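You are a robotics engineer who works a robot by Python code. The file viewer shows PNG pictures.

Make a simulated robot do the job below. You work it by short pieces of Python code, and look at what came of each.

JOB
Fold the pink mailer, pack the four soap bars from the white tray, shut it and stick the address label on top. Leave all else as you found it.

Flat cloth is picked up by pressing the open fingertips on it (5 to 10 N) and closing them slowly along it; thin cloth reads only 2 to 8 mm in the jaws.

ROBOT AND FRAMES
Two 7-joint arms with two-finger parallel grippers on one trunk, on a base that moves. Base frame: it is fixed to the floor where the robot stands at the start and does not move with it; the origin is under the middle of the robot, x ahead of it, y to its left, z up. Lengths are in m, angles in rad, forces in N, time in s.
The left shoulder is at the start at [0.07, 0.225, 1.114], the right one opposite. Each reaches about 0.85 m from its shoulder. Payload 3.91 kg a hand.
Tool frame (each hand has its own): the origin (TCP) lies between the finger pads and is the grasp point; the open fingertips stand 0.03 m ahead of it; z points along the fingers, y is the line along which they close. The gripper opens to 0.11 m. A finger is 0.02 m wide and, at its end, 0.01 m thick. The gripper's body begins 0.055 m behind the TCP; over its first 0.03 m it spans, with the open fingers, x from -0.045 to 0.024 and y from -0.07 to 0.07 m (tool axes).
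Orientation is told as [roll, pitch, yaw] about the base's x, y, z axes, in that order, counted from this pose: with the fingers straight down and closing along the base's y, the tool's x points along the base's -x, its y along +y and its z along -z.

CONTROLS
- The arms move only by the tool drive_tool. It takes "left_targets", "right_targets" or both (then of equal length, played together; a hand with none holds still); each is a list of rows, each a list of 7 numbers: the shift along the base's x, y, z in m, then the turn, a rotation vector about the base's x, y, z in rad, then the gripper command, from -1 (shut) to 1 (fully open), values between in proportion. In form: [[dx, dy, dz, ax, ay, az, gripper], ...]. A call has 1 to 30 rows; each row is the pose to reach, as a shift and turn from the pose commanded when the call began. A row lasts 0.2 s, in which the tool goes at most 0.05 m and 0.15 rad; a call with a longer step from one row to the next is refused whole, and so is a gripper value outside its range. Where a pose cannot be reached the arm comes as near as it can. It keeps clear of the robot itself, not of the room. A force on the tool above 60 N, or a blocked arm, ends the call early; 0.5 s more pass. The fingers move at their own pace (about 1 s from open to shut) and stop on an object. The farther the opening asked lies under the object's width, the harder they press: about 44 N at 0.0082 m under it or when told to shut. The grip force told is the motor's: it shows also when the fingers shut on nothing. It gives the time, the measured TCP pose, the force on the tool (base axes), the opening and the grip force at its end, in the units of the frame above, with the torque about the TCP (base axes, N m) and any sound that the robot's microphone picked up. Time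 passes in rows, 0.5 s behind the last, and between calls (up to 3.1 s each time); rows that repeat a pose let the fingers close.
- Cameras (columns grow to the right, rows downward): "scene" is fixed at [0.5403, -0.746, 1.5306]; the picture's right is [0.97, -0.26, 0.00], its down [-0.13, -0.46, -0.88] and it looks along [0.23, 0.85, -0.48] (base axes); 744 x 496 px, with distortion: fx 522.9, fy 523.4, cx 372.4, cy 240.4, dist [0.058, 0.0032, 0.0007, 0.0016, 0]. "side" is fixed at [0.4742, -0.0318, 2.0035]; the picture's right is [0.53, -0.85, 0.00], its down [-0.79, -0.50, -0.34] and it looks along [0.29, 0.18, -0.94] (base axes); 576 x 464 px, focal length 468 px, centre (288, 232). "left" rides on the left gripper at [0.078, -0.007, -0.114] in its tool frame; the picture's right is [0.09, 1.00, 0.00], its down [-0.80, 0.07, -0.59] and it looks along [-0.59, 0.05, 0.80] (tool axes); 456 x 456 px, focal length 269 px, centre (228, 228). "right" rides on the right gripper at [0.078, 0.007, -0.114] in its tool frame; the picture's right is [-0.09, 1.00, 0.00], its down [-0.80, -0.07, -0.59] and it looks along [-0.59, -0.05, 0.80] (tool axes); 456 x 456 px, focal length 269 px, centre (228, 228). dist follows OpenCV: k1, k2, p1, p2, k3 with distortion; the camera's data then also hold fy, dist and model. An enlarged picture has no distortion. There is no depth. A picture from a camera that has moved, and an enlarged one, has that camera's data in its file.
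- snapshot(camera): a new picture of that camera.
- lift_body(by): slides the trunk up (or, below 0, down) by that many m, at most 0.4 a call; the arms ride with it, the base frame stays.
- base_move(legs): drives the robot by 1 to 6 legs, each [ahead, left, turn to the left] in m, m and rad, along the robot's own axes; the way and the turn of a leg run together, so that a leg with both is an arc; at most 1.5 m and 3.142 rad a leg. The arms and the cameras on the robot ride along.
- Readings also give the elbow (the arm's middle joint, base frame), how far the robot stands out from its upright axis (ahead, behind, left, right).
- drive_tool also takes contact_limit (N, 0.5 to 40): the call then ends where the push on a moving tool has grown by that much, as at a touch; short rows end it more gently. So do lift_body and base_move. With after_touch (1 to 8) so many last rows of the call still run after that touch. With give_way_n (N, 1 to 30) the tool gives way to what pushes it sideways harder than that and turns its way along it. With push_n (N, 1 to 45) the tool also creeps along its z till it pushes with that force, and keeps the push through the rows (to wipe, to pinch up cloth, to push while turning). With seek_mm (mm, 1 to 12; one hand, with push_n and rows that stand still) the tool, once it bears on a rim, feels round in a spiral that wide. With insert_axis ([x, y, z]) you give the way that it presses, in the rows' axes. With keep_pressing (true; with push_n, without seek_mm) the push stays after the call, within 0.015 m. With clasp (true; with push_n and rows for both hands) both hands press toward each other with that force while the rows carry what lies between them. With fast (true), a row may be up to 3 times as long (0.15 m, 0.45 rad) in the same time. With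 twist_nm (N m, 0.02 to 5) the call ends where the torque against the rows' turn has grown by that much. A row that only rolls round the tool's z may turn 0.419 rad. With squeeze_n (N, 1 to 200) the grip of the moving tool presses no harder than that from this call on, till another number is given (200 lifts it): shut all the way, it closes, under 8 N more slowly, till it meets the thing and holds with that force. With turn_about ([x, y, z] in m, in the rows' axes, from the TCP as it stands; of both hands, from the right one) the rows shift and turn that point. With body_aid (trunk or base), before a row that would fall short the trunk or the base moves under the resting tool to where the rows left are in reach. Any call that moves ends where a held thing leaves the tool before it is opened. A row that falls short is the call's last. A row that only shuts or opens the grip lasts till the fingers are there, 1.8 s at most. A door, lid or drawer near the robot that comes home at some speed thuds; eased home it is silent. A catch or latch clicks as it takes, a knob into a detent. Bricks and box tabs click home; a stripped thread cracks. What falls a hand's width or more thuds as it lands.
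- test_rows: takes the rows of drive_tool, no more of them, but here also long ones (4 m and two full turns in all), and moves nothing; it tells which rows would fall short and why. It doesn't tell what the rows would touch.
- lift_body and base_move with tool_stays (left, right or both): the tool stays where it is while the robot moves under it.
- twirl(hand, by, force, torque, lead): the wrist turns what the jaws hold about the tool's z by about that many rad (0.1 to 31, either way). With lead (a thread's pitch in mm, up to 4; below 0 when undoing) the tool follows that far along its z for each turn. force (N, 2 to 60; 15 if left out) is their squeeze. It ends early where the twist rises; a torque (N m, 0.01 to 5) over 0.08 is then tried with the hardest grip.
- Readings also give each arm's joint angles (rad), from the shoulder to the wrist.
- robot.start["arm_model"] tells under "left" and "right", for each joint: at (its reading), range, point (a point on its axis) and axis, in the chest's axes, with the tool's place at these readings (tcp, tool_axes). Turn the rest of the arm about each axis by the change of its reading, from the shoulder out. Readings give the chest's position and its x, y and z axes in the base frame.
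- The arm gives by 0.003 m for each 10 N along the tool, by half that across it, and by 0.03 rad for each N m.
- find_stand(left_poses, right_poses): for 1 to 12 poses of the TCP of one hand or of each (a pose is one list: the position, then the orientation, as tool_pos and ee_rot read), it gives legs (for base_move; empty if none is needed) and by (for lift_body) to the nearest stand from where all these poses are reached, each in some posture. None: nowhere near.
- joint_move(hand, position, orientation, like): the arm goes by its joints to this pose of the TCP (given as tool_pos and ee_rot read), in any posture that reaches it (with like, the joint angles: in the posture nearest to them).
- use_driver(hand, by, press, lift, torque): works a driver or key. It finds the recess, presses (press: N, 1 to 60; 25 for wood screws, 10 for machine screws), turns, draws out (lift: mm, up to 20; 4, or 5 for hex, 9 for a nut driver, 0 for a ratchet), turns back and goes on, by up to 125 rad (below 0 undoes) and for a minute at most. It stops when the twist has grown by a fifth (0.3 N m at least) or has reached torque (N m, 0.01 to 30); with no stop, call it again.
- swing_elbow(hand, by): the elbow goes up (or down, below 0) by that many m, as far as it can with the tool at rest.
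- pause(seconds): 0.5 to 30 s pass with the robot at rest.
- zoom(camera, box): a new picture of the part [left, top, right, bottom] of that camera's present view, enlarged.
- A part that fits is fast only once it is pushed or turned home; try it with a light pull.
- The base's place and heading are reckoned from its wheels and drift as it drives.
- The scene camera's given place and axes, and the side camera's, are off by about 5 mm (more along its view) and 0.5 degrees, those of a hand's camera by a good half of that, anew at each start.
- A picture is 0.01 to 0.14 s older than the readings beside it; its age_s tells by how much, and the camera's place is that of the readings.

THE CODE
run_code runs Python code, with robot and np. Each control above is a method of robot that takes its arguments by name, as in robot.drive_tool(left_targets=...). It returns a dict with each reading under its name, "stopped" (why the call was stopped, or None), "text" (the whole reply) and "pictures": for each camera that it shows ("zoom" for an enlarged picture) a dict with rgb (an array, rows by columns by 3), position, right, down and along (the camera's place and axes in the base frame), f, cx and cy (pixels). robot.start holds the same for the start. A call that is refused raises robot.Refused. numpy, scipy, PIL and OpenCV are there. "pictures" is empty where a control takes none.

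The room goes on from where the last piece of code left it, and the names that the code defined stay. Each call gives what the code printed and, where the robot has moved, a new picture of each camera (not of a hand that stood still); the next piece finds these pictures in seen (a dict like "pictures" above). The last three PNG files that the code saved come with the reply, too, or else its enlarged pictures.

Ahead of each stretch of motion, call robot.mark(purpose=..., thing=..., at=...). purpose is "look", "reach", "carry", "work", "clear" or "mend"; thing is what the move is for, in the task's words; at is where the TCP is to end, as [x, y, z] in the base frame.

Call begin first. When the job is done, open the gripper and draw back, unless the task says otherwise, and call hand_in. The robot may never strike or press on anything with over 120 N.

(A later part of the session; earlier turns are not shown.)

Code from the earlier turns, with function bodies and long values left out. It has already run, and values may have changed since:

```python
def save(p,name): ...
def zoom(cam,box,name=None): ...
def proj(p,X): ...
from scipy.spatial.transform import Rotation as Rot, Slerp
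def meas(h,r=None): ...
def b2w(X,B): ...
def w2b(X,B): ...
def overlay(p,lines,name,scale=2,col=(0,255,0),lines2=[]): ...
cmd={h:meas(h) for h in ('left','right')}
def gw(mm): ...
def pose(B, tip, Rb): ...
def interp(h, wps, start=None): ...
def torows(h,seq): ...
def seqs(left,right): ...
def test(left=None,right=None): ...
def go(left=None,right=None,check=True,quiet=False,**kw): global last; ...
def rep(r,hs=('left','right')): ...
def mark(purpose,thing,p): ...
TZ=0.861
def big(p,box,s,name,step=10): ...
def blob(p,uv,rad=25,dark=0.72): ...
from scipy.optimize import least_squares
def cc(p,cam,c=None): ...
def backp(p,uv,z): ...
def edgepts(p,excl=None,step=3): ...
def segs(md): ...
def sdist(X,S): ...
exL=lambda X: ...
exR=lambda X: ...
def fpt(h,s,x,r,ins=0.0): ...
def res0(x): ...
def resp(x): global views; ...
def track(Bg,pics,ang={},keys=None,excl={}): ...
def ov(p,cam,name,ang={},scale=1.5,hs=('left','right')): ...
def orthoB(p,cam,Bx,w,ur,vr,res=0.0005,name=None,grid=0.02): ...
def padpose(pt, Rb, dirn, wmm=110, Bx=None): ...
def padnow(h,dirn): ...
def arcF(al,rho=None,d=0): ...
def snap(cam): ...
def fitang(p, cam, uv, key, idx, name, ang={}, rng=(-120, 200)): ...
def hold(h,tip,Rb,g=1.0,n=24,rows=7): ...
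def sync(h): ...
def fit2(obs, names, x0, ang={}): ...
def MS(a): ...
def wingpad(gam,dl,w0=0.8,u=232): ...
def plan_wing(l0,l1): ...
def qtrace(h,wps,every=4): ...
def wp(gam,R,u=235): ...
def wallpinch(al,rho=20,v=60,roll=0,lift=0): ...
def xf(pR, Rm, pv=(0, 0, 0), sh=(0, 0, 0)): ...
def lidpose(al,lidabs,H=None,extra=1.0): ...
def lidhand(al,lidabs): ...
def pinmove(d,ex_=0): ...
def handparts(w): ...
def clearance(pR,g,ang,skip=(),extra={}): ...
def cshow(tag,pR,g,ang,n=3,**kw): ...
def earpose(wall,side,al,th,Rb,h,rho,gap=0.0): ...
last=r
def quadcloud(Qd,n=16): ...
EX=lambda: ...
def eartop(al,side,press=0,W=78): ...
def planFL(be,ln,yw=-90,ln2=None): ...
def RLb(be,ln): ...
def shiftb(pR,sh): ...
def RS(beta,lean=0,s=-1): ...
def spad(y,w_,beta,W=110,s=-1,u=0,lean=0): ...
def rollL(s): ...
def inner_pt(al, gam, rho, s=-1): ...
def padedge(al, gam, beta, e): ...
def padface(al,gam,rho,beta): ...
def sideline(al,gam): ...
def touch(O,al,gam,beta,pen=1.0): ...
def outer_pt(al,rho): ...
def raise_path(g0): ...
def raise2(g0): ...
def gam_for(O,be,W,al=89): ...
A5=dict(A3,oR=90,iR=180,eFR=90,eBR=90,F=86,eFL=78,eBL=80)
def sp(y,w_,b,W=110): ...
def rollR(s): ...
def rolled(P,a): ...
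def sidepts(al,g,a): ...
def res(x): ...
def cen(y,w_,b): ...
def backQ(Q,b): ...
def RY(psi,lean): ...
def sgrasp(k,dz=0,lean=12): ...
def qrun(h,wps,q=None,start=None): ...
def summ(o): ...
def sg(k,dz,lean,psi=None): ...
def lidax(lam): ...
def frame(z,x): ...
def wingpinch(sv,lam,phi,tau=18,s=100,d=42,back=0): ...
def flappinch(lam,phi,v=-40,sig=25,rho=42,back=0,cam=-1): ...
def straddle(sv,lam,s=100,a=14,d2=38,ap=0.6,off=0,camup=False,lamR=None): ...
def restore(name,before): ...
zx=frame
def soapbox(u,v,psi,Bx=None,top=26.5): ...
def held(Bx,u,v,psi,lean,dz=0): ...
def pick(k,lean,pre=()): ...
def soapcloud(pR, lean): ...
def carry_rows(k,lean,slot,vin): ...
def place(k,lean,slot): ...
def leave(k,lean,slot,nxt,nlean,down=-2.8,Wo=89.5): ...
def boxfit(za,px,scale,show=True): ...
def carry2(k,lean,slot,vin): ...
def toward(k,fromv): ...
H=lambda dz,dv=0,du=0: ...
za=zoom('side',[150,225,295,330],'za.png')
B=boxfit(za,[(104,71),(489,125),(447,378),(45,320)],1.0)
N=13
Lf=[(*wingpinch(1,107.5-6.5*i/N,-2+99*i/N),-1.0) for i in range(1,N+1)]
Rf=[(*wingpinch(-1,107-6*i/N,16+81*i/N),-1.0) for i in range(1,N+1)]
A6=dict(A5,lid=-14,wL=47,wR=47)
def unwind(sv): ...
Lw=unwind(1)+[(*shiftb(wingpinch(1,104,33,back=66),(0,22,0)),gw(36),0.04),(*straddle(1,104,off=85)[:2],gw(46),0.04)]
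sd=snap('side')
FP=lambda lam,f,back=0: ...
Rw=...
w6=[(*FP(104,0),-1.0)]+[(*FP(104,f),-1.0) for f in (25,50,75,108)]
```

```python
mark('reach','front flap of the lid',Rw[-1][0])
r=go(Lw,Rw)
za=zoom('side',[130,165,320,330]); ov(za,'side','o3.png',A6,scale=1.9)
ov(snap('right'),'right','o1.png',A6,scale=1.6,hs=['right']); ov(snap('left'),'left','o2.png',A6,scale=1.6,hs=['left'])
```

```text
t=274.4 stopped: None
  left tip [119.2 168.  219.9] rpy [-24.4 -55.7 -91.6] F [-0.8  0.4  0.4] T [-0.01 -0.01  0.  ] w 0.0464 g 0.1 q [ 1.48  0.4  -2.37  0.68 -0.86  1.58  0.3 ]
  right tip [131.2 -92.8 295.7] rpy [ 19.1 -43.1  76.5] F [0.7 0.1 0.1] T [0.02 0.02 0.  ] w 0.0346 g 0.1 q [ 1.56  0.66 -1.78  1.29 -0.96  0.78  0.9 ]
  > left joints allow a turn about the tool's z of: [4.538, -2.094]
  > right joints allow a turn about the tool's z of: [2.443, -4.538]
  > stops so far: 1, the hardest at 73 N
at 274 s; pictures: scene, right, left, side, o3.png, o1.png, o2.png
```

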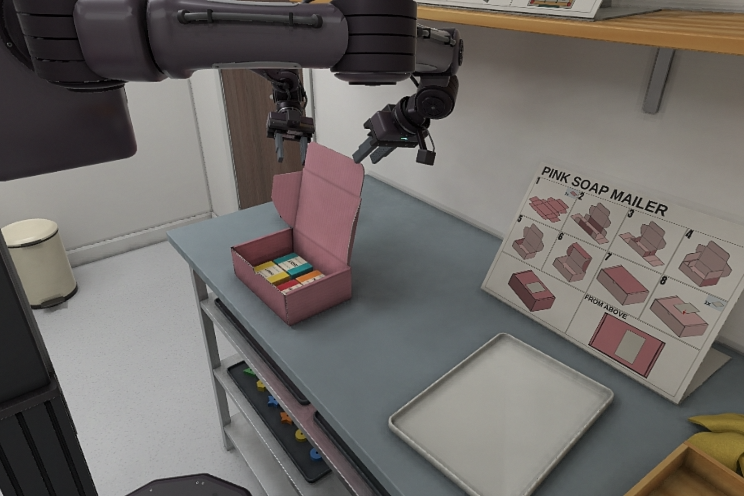

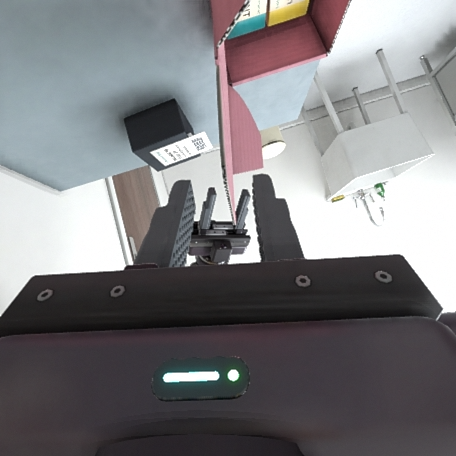

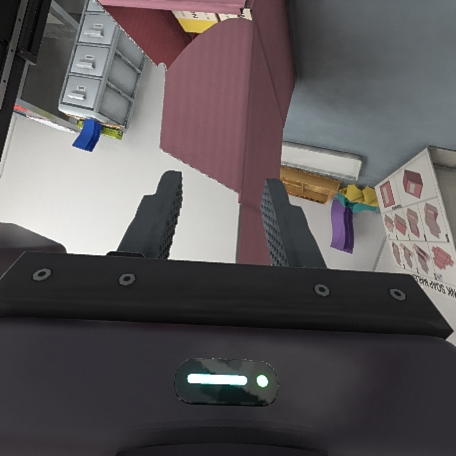

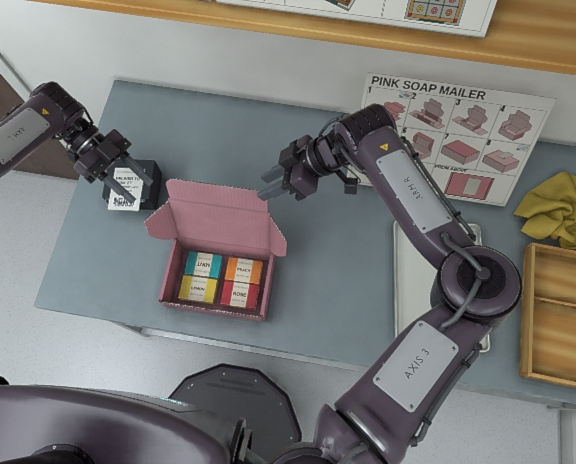

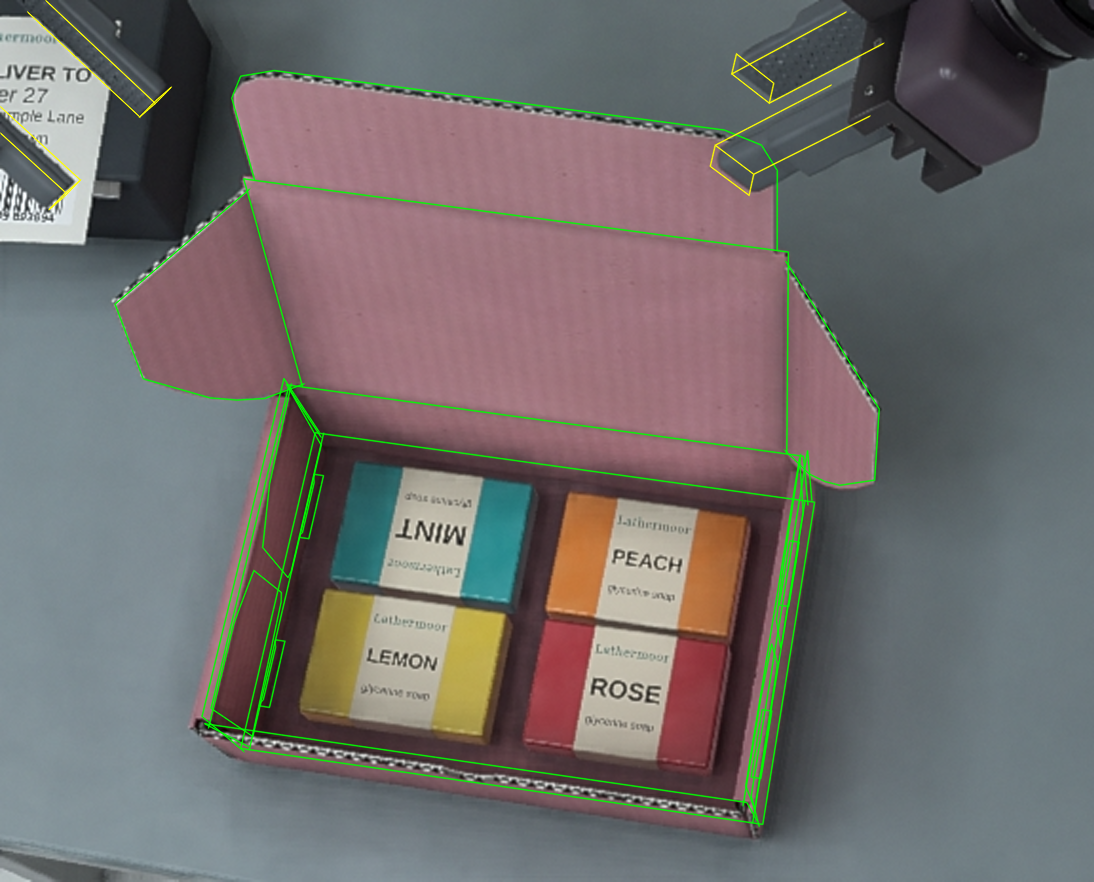

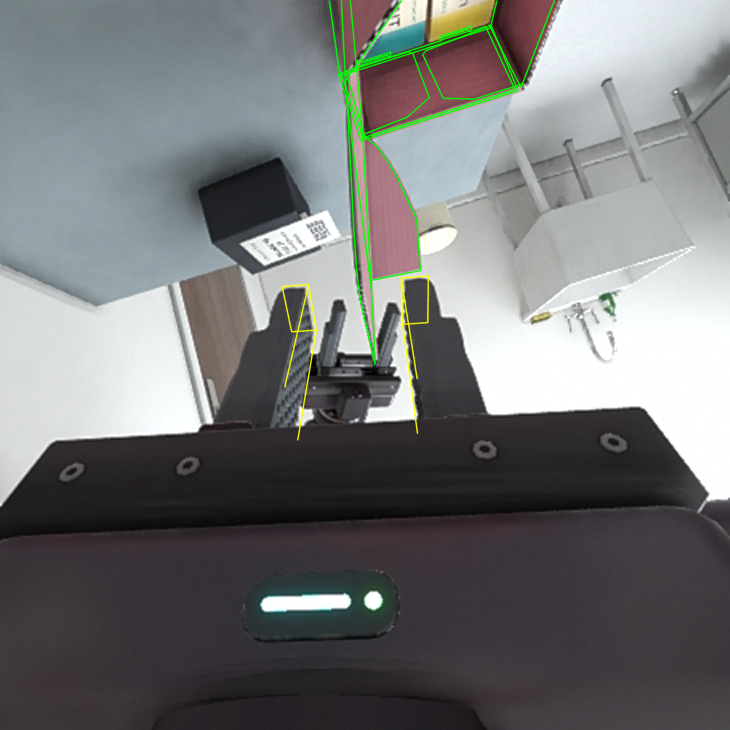

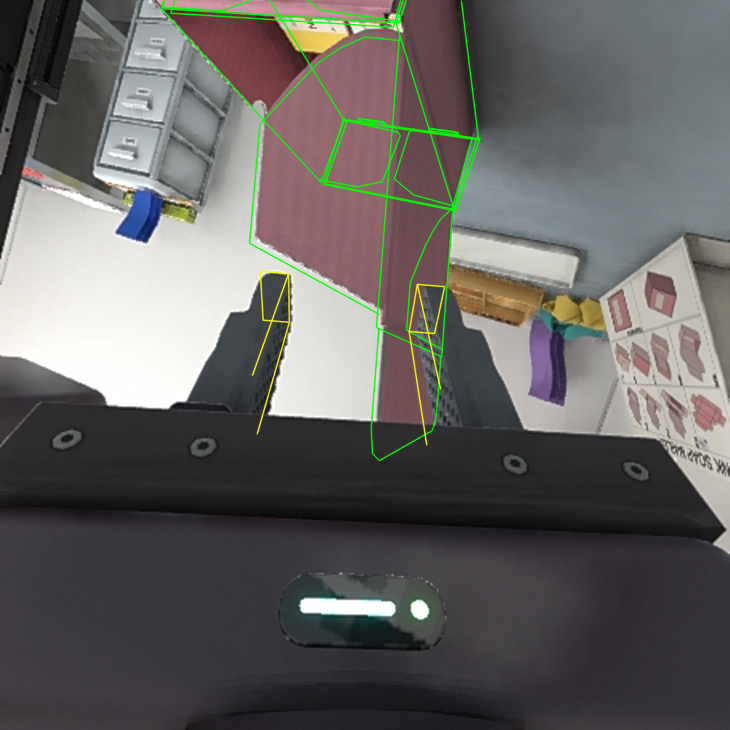

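```python
B=boxfit(za,np.array([(285,389),(803,461),(744,810),(201,727)]),1.9)
cmd['right']=meas('right'); cmd['left']=meas('left')
Rw=[(*FP(105.5,0,25),gw(34)),(*FP(105.5,0),gw(28)),(*FP(105.5,0),-1.0)]
N=14; Rf=[(*FP(105.5-1.5*i/N,108*i/N),-1.0) for i in range(1,N+1)]
mark('reach','front flap of the lid',Rw[-1][0])
r=go(right=Rw,squeeze_n=22)
assert 0.001<last['right_gripper_width']<0.005
mark('work','front flap of the lid',Rf[-1][0])
r=go(right=Rf)
```

```text
shift [-3.5  0.7] turn -0.27 res [ 0.1  0.9 -0.8  1.9 -0.2 -1.7  0.8 -0.8]
t=277.2 stopped: None
  left tip [121.7 168.1 220.3] rpy [-24.4 -55.8 -91.4] F [-0.4  0.2 -0.6] T [ 0.01 -0.02  0.01] w 0.0464 g 0.1 q [ 1.48  0.4  -2.37  0.68 -0.86  1.58  0.3 ]
  right tip [129.2 -58.8 257.6] rpy [ 21.3 -43.   75.1] F [0.7 0.3 0.1] T [-0.01 -0.09 -0.13] w 0.0022 g 23.1 q [ 1.47  0.59 -1.75  1.26 -0.91  0.72  0.94]
  > right joints allow a turn about the tool's z of: [2.443, -4.538]
  > stops so far: 1, the hardest at 73 N
t=281.1 stopped: None
  left tip [121.6 167.8 219.8] rpy [-24.4 -55.7 -91.4] F [-0.4 -0.   0.6] T [-0.02 -0.   -0.01] w 0.0464 g 0.0 q [ 1.48  0.4  -2.37  0.68 -0.86  1.58  0.31]
  right tip [ 76.5 -60.8 220.8] rpy [-92.4   2.5 135.5] F [-1.  -0.8 -1.2] T [-0.01  0.21  0.27] w 0.0022 g 22.9 q [ 0.8   0.84 -1.96  1.69  0.92  0.16 -0.64]
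  > right joints allow a turn about the tool's z of: [4.712, -2.443]
  > stops so far: 1, the hardest at 73 N
at 281 s; pictures: scene, right, side
```

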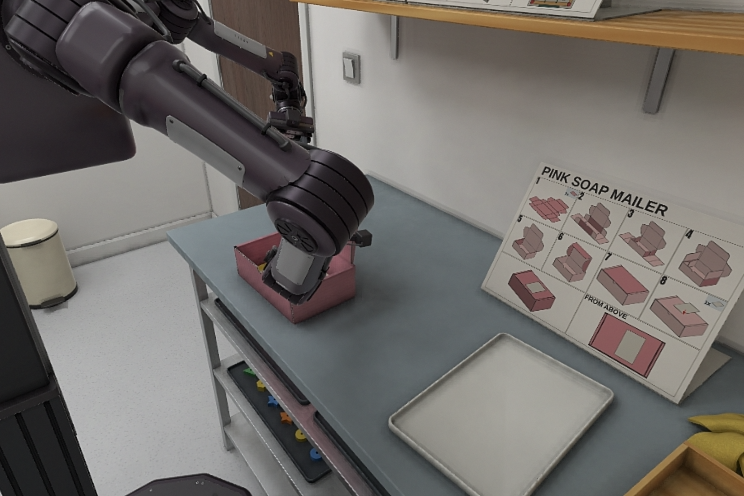

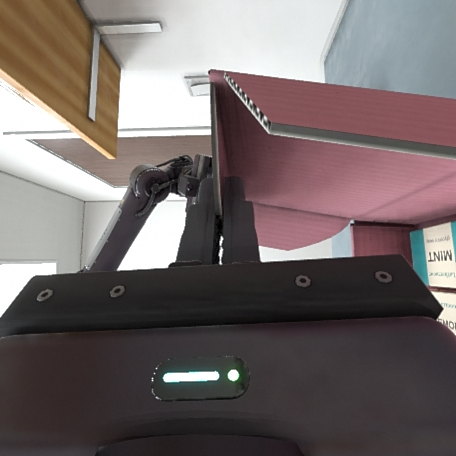

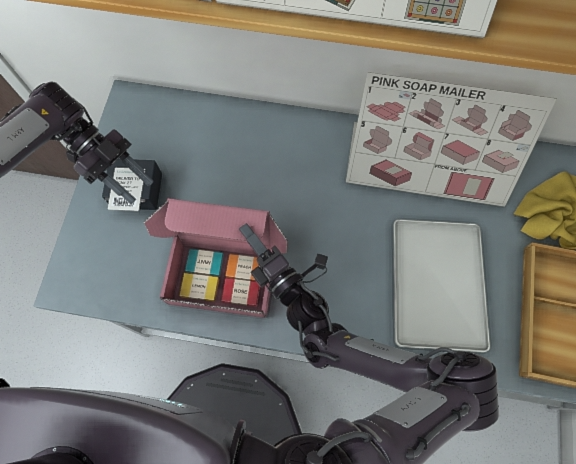

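```python
A7=dict(A6,flap=52)
Rw=[(*FP(104,f,b),gw(30)) for f,b in ((101,0),(93.5,0),(86,0),(78.5,0),(71,3),(63.5,16),(56,38),(49,60))]
def mixp(a,b,s): 
    rv=Rot.from_matrix(b[1]@a[1].T).as_rotvec(); return a[0]+(b[0]-a[0])*s,Rot.from_rotvec(rv*s).as_matrix()@a[1]
S0=straddle(-1,104,off=82)[:2]
Rw+=[(*shiftb(mixp(Rw[-1][:2],S0,0.5),(0,-22,14)),gw(40),0.04),(*S0,gw(46),0.04)]
print(summ(qrun('right',Rw)),[min((round(float(d)),a,c) for d,a,c in clearance(x[:2],x[2],A7,extra=EX(),skip=('base',)) if c!='table') for x in interp('right',Rw)[6:]])
mark('reach','right wing of the lid',Rw[-1][0])
r=go(right=Rw)
za=zoom('side',[130,165,320,330]); ov(za,'side','o3.png',A7,scale=1.9)
ov(snap('right'),'right','o1.png',A7,scale=1.6,hs=['right']); ov(snap('left'),'left','o2.png',A7,scale=1.6,hs=['left'])
```

```text
n 16 maxerr 0.0000 minmargin 0.22 at 15 [ 1.45  0.3  -2.34  0.6  -0.97  1.59  0.23] end [ 1.45  0.3  -2.34  0.6  -0.97  1.59  0.23] [(9, 'tip-', 'flap'), (15, 'tip+', 'flap'), (18, 'tip+', 'flap'), (24, 'tip+', 'flap'), (34, 'tip+', 'flap'), (45, 'tip+', 'flap'), (40, 'tip+', 'wR'), (36, 'tip+', 'wR'), (36, 'tip+', 'wR'), (39, 'tip+', 'wR')]
t=285.7 stopped: None
  left tip [122.1 168.1 219.5] rpy [-24.3 -55.7 -91.4] F [ 0.2 -1.1 -0.4] T [0.   0.01 0.01] w 0.0464 g 0.1 q [ 1.48  0.41 -2.37  0.69 -0.87  1.58  0.3 ]
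  right tip [ 120.  -167.   218.6] rpy [ 23.5 -56.3  92.3] F [ 1.2 -0.5 -0.1] T [-0.01  0.01 -0.02] w 0.0462 g 0.1 q [ 1.48  0.36 -2.32  0.7  -0.84  1.54  0.36]
  > right joints allow a turn about the tool's z of: [2.094, -4.538]
  > stops so far: 1, the hardest at 73 N
at 286 s; pictures: scene, right, side, o3.png, o1.png, o2.png
```

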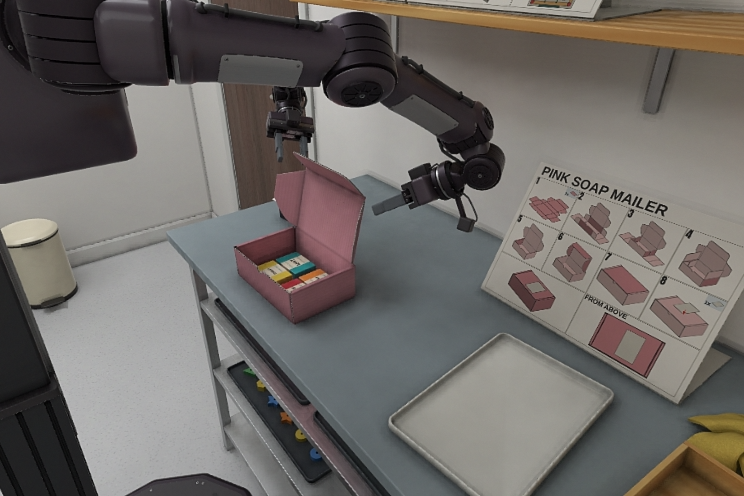

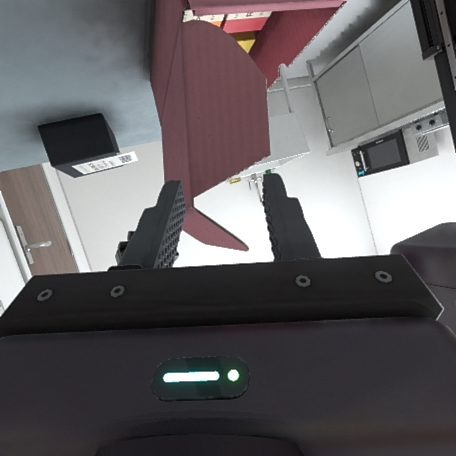

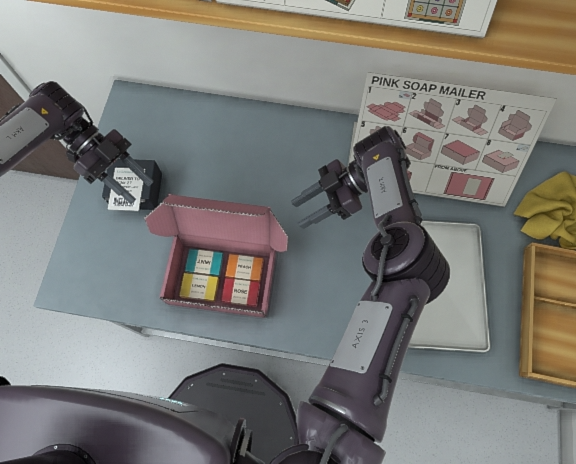

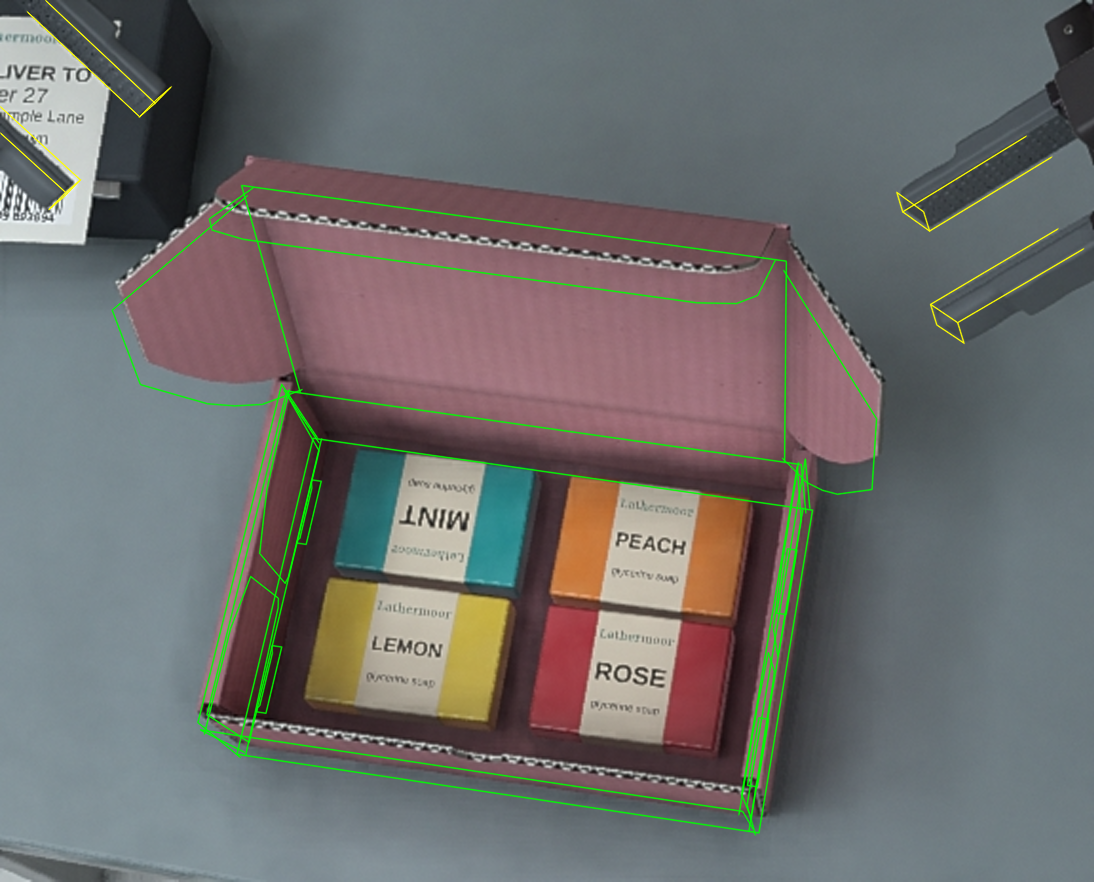

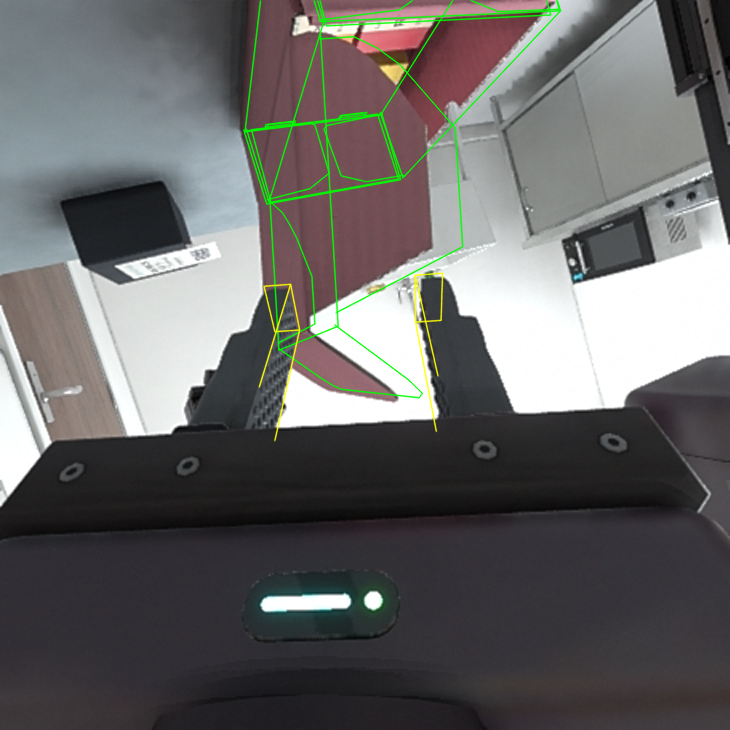

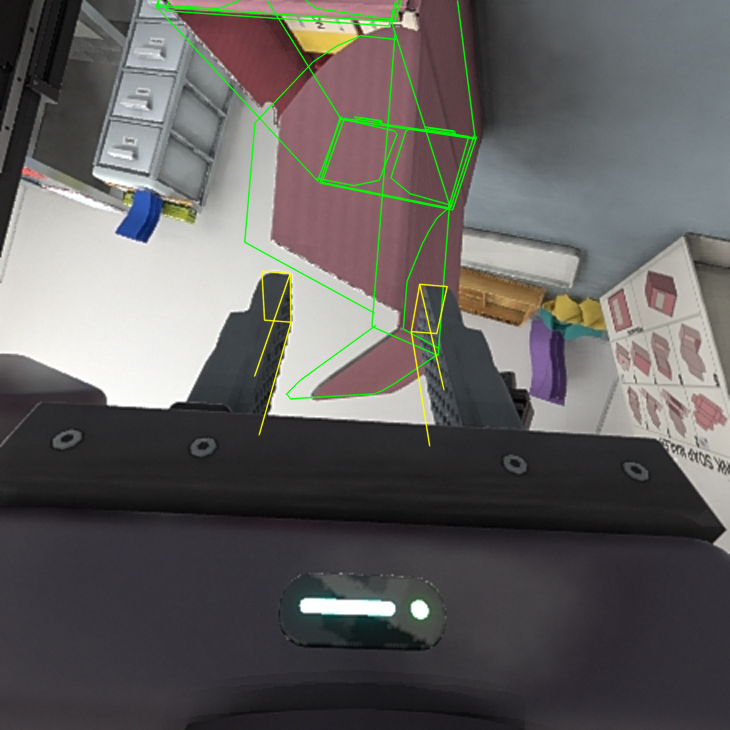

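```python
def boxfit2(za,px,scale,idx):
    c=cc(za,'side'); M=np.array([(76,118,75),(76,-118,75),(-78.5,-118,75),(-78.5,118,75)],float)[idx]; px=np.array(px,float)/scale
    s_=least_squares(lambda x:(proj(c,b2w(M,x))-px).ravel(),B,x_scale=[.001,.001,.01])
    print('shift',w2b([s_.x[0],s_.x[1],TZ],B)[:2].round(1),'turn',round(np.degrees(s_.x[2]-B[2]),2),'res',s_.fun.round(1)); return s_.x
B=boxfit2(za,[(287,381),(752,794),(208,711)],1.9,[0,2,3])
A7.update(lid=-16,flap=53)
za=zoom('side',[130,165,320,330]); ov(za,'side','o3.png',A7,scale=1.9)
ov(snap('right'),'right','o1.png',A7,scale=1.6,hs=['right']); ov(snap('left'),'left','o2.png',A7,scale=1.6,hs=['left'])
```

```text
shift [ 5.9 -1. ] turn 0.27 res [ 1.2 -0.6 -1.4 -0.9  0.3  1.5]
at 286 s; pictures: o3.png, o1.png, o2.png
```

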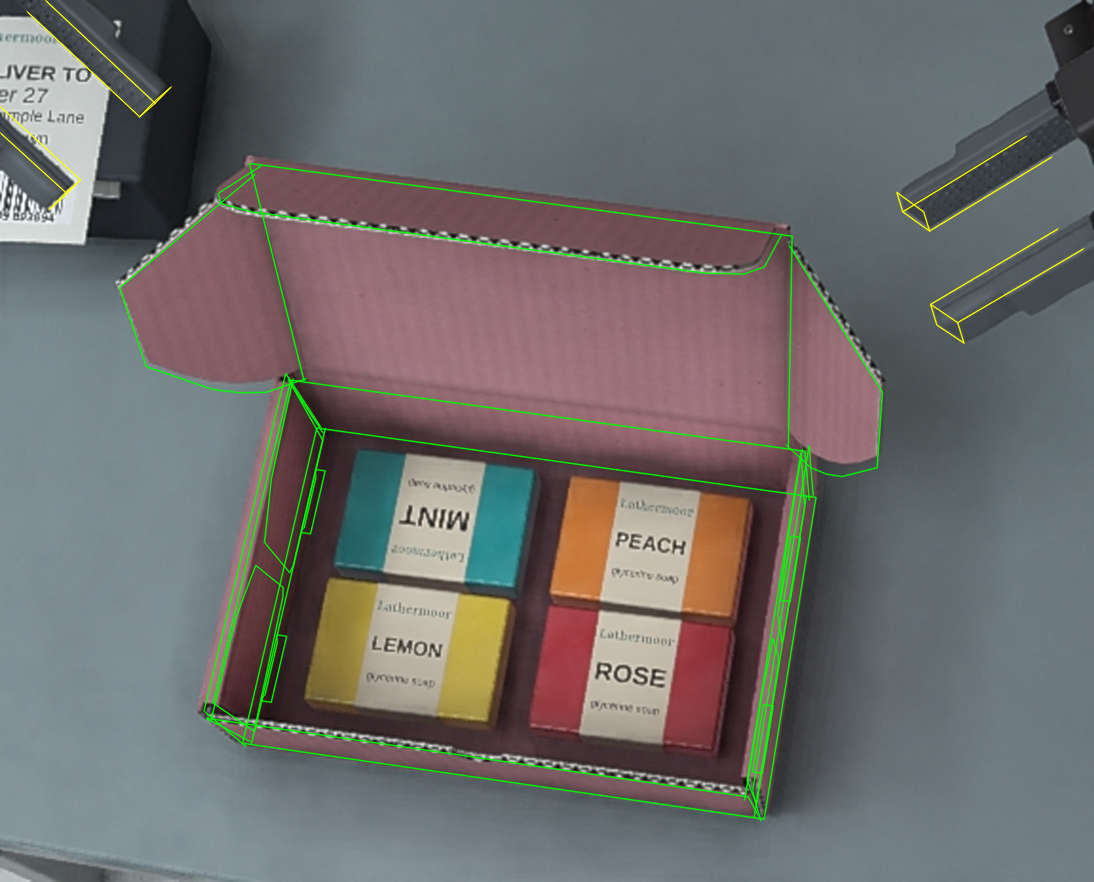

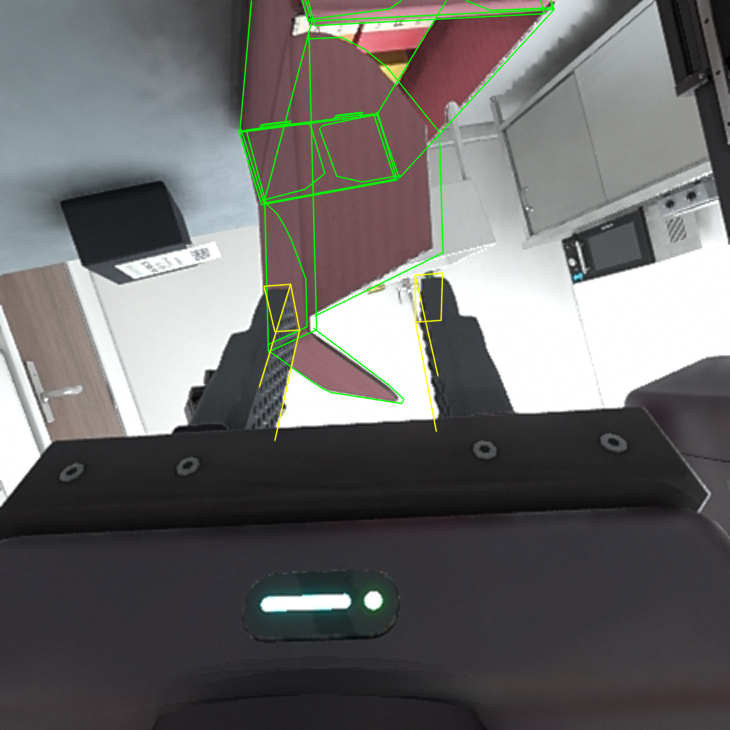

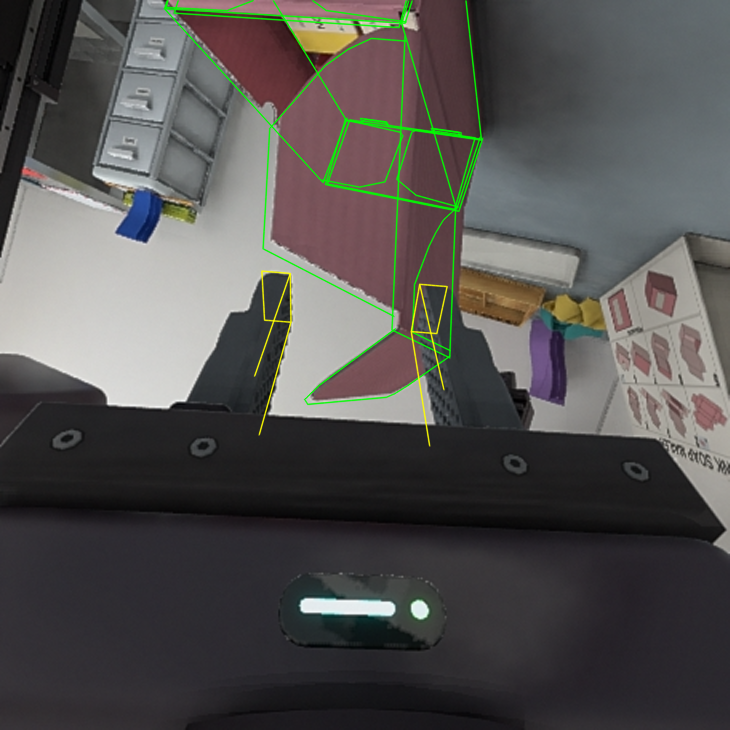

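```python
def ST(sv,lam,off=0,hu=77.5,s=100,d2=42): 
    p,R,g=straddle(sv,lam,s=s,d2=d2,off=off); return (*shiftb((p,R),(hu-77,0,0)),gw(46.3))
def app(sv): return [ST(sv,105.5,off=o,hu=82) for o in (62,42,26,12,0)]
LAM=[(100,80),(94,78.5),(87,77.5),(80,77.5),(73,77.5),(66,77.5),(59,77.5),(52,77.5),(45,77.5),(39,77.5)]
def swing(sv): return [ST(sv,l,hu=hu) for l,hu in LAM]
cmd['left']=meas('left'); cmd['right']=meas('right')
for h,sv in (('left',1),('right',-1)): print(h,summ(qrun(h,app(sv)+swing(sv))))
print(test(app(1)+swing(1),app(-1)+swing(-1)))
for l in (105,73,39): 
    x=ST(1,l,hu=77); cshow(l,x[:2],x[2],dict(A7,lid=90-l,wL=90,wR=90),n=5,extra=EX())
def flapstr(lam,phi=108,rho=38,a=18,vp=0,ap=0.45,off=0,extraW=0,hu=77.5):
    es,en=lidax(lam); f=np.radians(phi); H0=np.array([hu,vp,76.5])
    P1=H0+(151-a)*es-1.5*en; P2=H0+(151+rho*np.cos(f)+1.5*np.sin(f))*es+(rho*np.sin(f)-1.5*np.cos(f))*en
    y=P2-P1; W=np.linalg.norm(y); y/=W; zb=-(y@en)*es+(y@es)*en; z=np.sqrt(1-ap*ap)*zb+ap*np.array([0,1,0]); x=np.cross(y,z)
    if x[1]>0: x=-x
    return (*pose(B,(P1+P2)/2-(off+7.5*ap-1.4)*z-extraW/2*y,zx(z,x)),gw(W+extraW))
o=qrun('right',app(-1)+swing(-1))
w=[ST(-1,39,off=45),(*shiftb(mixp(ST(-1,39,off=45)[:2],flapstr(39,off=75,extraW=14)[:2],0.5),(-25,-25,10)),gw(50)),flapstr(39,off=75,extraW=14),flapstr(39,extraW=10),flapstr(30),flapstr(21)]
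print(summ(qrun('right',w,o[-1][0],swing(-1)[-1])))
print(test(app(1)+swing(1),app(-1)+swing(-1)+w))
```

```text
left n 15 maxerr 0.0000 minmargin 0.27 at 0 [ 1.45  0.41 -2.3   0.69 -0.87  1.52  0.35] end [ 0.79  1.2  -1.68  1.89 -0.1   0.17 -0.35]
right n 15 maxerr 0.0000 minmargin 0.28 at 0 [ 1.44  0.33 -2.28  0.67 -0.82  1.51  0.42] end [ 0.83  1.12 -1.7   1.88 -0.13  0.12 -0.34]
every row is in reach
105 [(-1, 'tip-', 'wL'), (-1, 'tip+', 'lid'), (4, 'fing+', 'lid'), (5, 'tip+', 'wL'), (5, 'fing+', 'wL')]
73 [(-1, 'tip-', 'wL'), (-1, 'tip+', 'lid'), (4, 'fing+', 'lid'), (5, 'tip+', 'wL'), (5, 'fing+', 'wL')]
39 [(-1, 'tip-', 'wL'), (-1, 'tip+', 'lid'), (4, 'fing+', 'lid'), (5, 'tip+', 'wL'), (5, 'fing+', 'wL')]
n 15 maxerr 0.0000 minmargin 0.12 at 7 [ 0.55  1.01 -1.62  2.4   0.27 -0.89 -0.29] end [ 0.34  0.68 -1.75  1.9   0.88 -0.48 -0.79]
every row is in reach
at 286 s; pictures: scene, side
```

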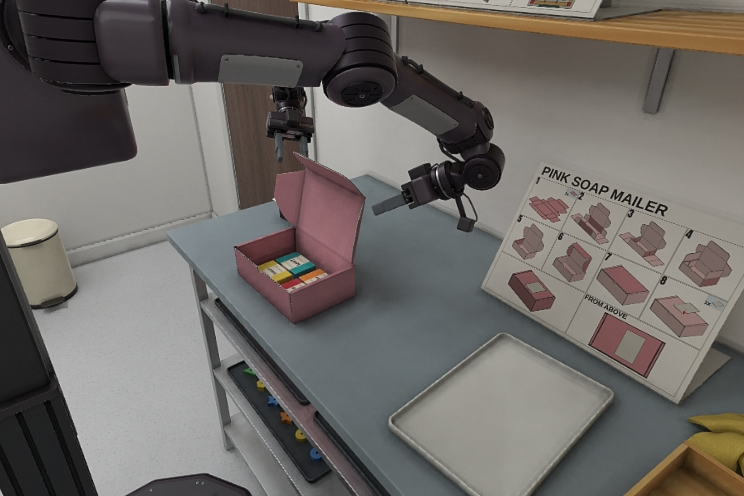

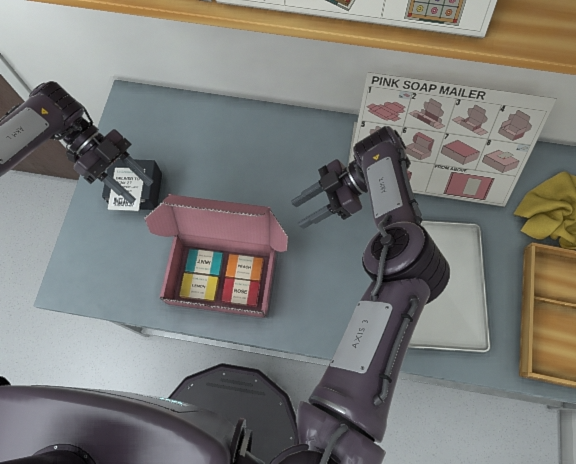

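```python
mark('work','wings and lid of the mailer',swing(-1)[-1][0])
r=go(app(1)+swing(1)[:4],app(-1)+swing(-1)[:4])
A8=dict(A7,lid=10,wL=93,wR=93)
za=zoom('side',[130,165,320,330]); ov(za,'side','o3.png',A8,scale=1.9)
ov(snap('right'),'right','o1.png',A8,scale=1.6,hs=['right']); ov(snap('left'),'left','o2.png',A8,scale=1.6,hs=['left'])
```

```text
t=287.9 stopped: None
  left tip [ 38.6 104.  173.1] rpy [  15.   -49.  -121.5] F [0.3 1.4 1.7] T [-0.01  0.04 -0.06] w 0.0464 g 1.2 q [ 1.2   0.93 -1.7   1.52 -0.77  0.62  0.24]
  right tip [  36.5 -104.7  173.2] rpy [-14.4 -49.1 120.9] F [-0.3 -1.5  1.5] T [0.02 0.05 0.02] w 0.0465 g 0.2 q [ 1.24  0.84 -1.75  1.49 -0.75  0.62  0.28]
  > left joints allow a turn about the tool's z of: [3.665, -2.967]
  > right joints allow a turn about the tool's z of: [2.967, -3.665]
  > stops so far: 1, the hardest at 73 N
at 288 s; pictures: scene, right, left, side, o3.png, o1.png, o2.png
```

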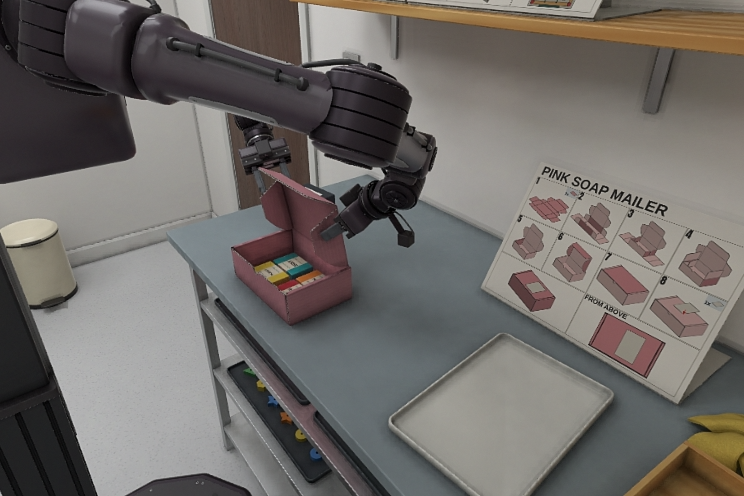

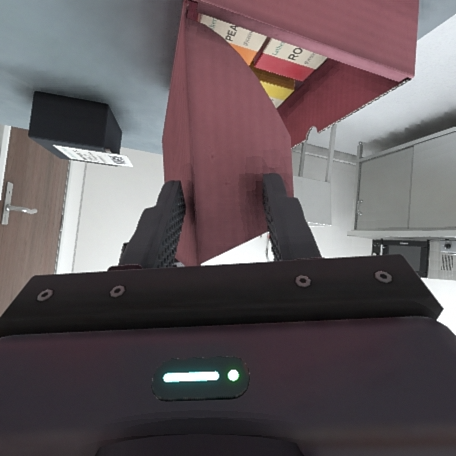

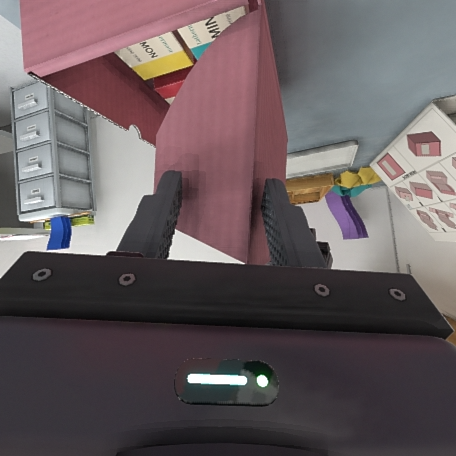

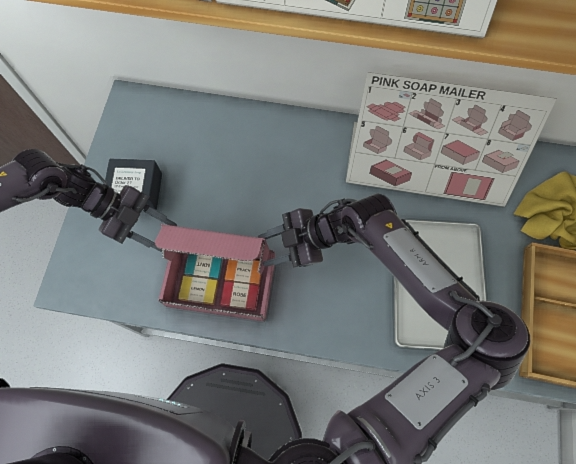

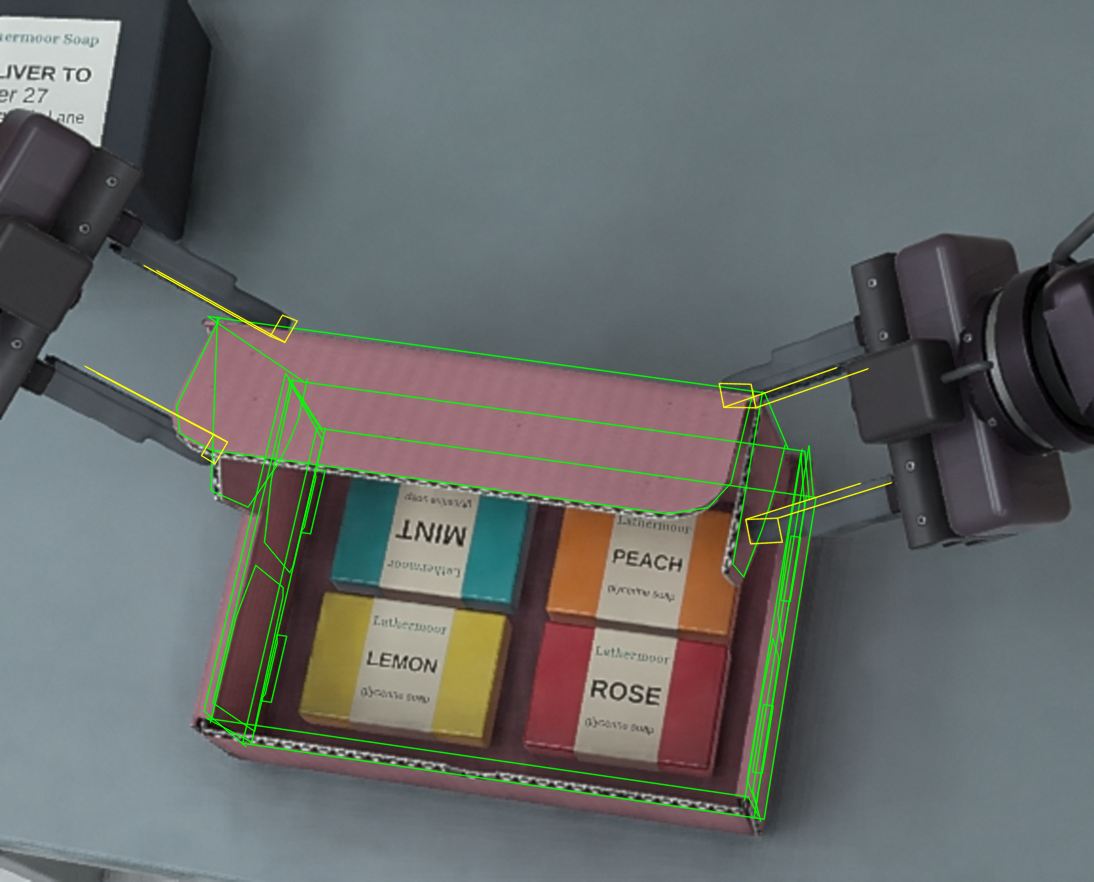

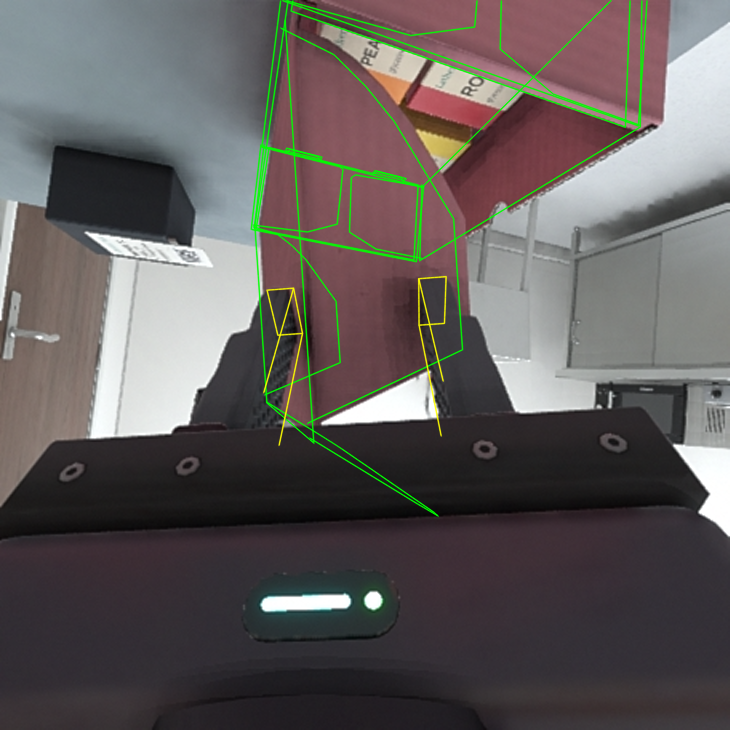

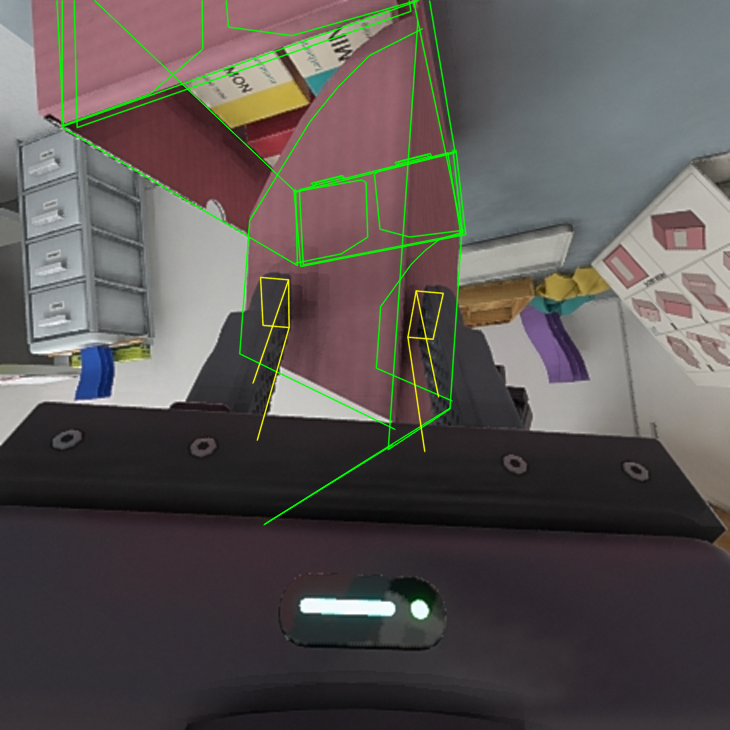

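```python
B=boxfit2(za,[(746,808),(203,727)],1.9,[2,3])
LAM2=[(76,78.5),(70,77.5),(64,77.5),(58,77.5),(52,77.5),(46,77.5),(41,77.5),(38,77.5)]
sw2=lambda sv:[ST(sv,l,hu=hu) for l,hu in LAM2]
mark('work','wings and lid of the mailer',sw2(-1)[-1][0])
r=go(sw2(1),sw2(-1))
A8=dict(A7,lid=52,wL=93,wR=93)
za=zoom('side',[130,185,320,335]); ov(za,'side','o3.png',A8,scale=1.9)
zb=zoom('scene',[215,175,405,335]); ov(zb,'scene','o2.png',A8,scale=1.6); save(zb,'zb.png')
```

```text
shift [-6.4  0.4] turn -0.2 res [-0.4 -0.1  0.4  0.1]
t=290.0 stopped: None
  left tip [-14.9 102.3 124.1] rpy [  52.4  -19.  -143.6] F [0.1 2.2 1.1] T [-0.   -0.01  0.05] w 0.0464 g 0.8 q [ 0.85  1.21 -1.78  1.91 -0.04  0.16 -0.37]
  right tip [ -15.6 -104.   123.5] rpy [-51.7 -19.4 143.1] F [ 0.6 -2.1 -0.2] T [-0.05  0.02  0.  ] w 0.0465 g 0.6 q [ 0.9   1.13 -1.82  1.91 -0.05  0.11 -0.34]
  > left joints allow a turn about the tool's z of: [2.793, -3.491]
  > right joints allow a turn about the tool's z of: [3.491, -2.793]
  > stops so far: 1, the hardest at 73 N
at 290 s; pictures: scene, right, left, side, o3.png, o2.png, zb.png
```

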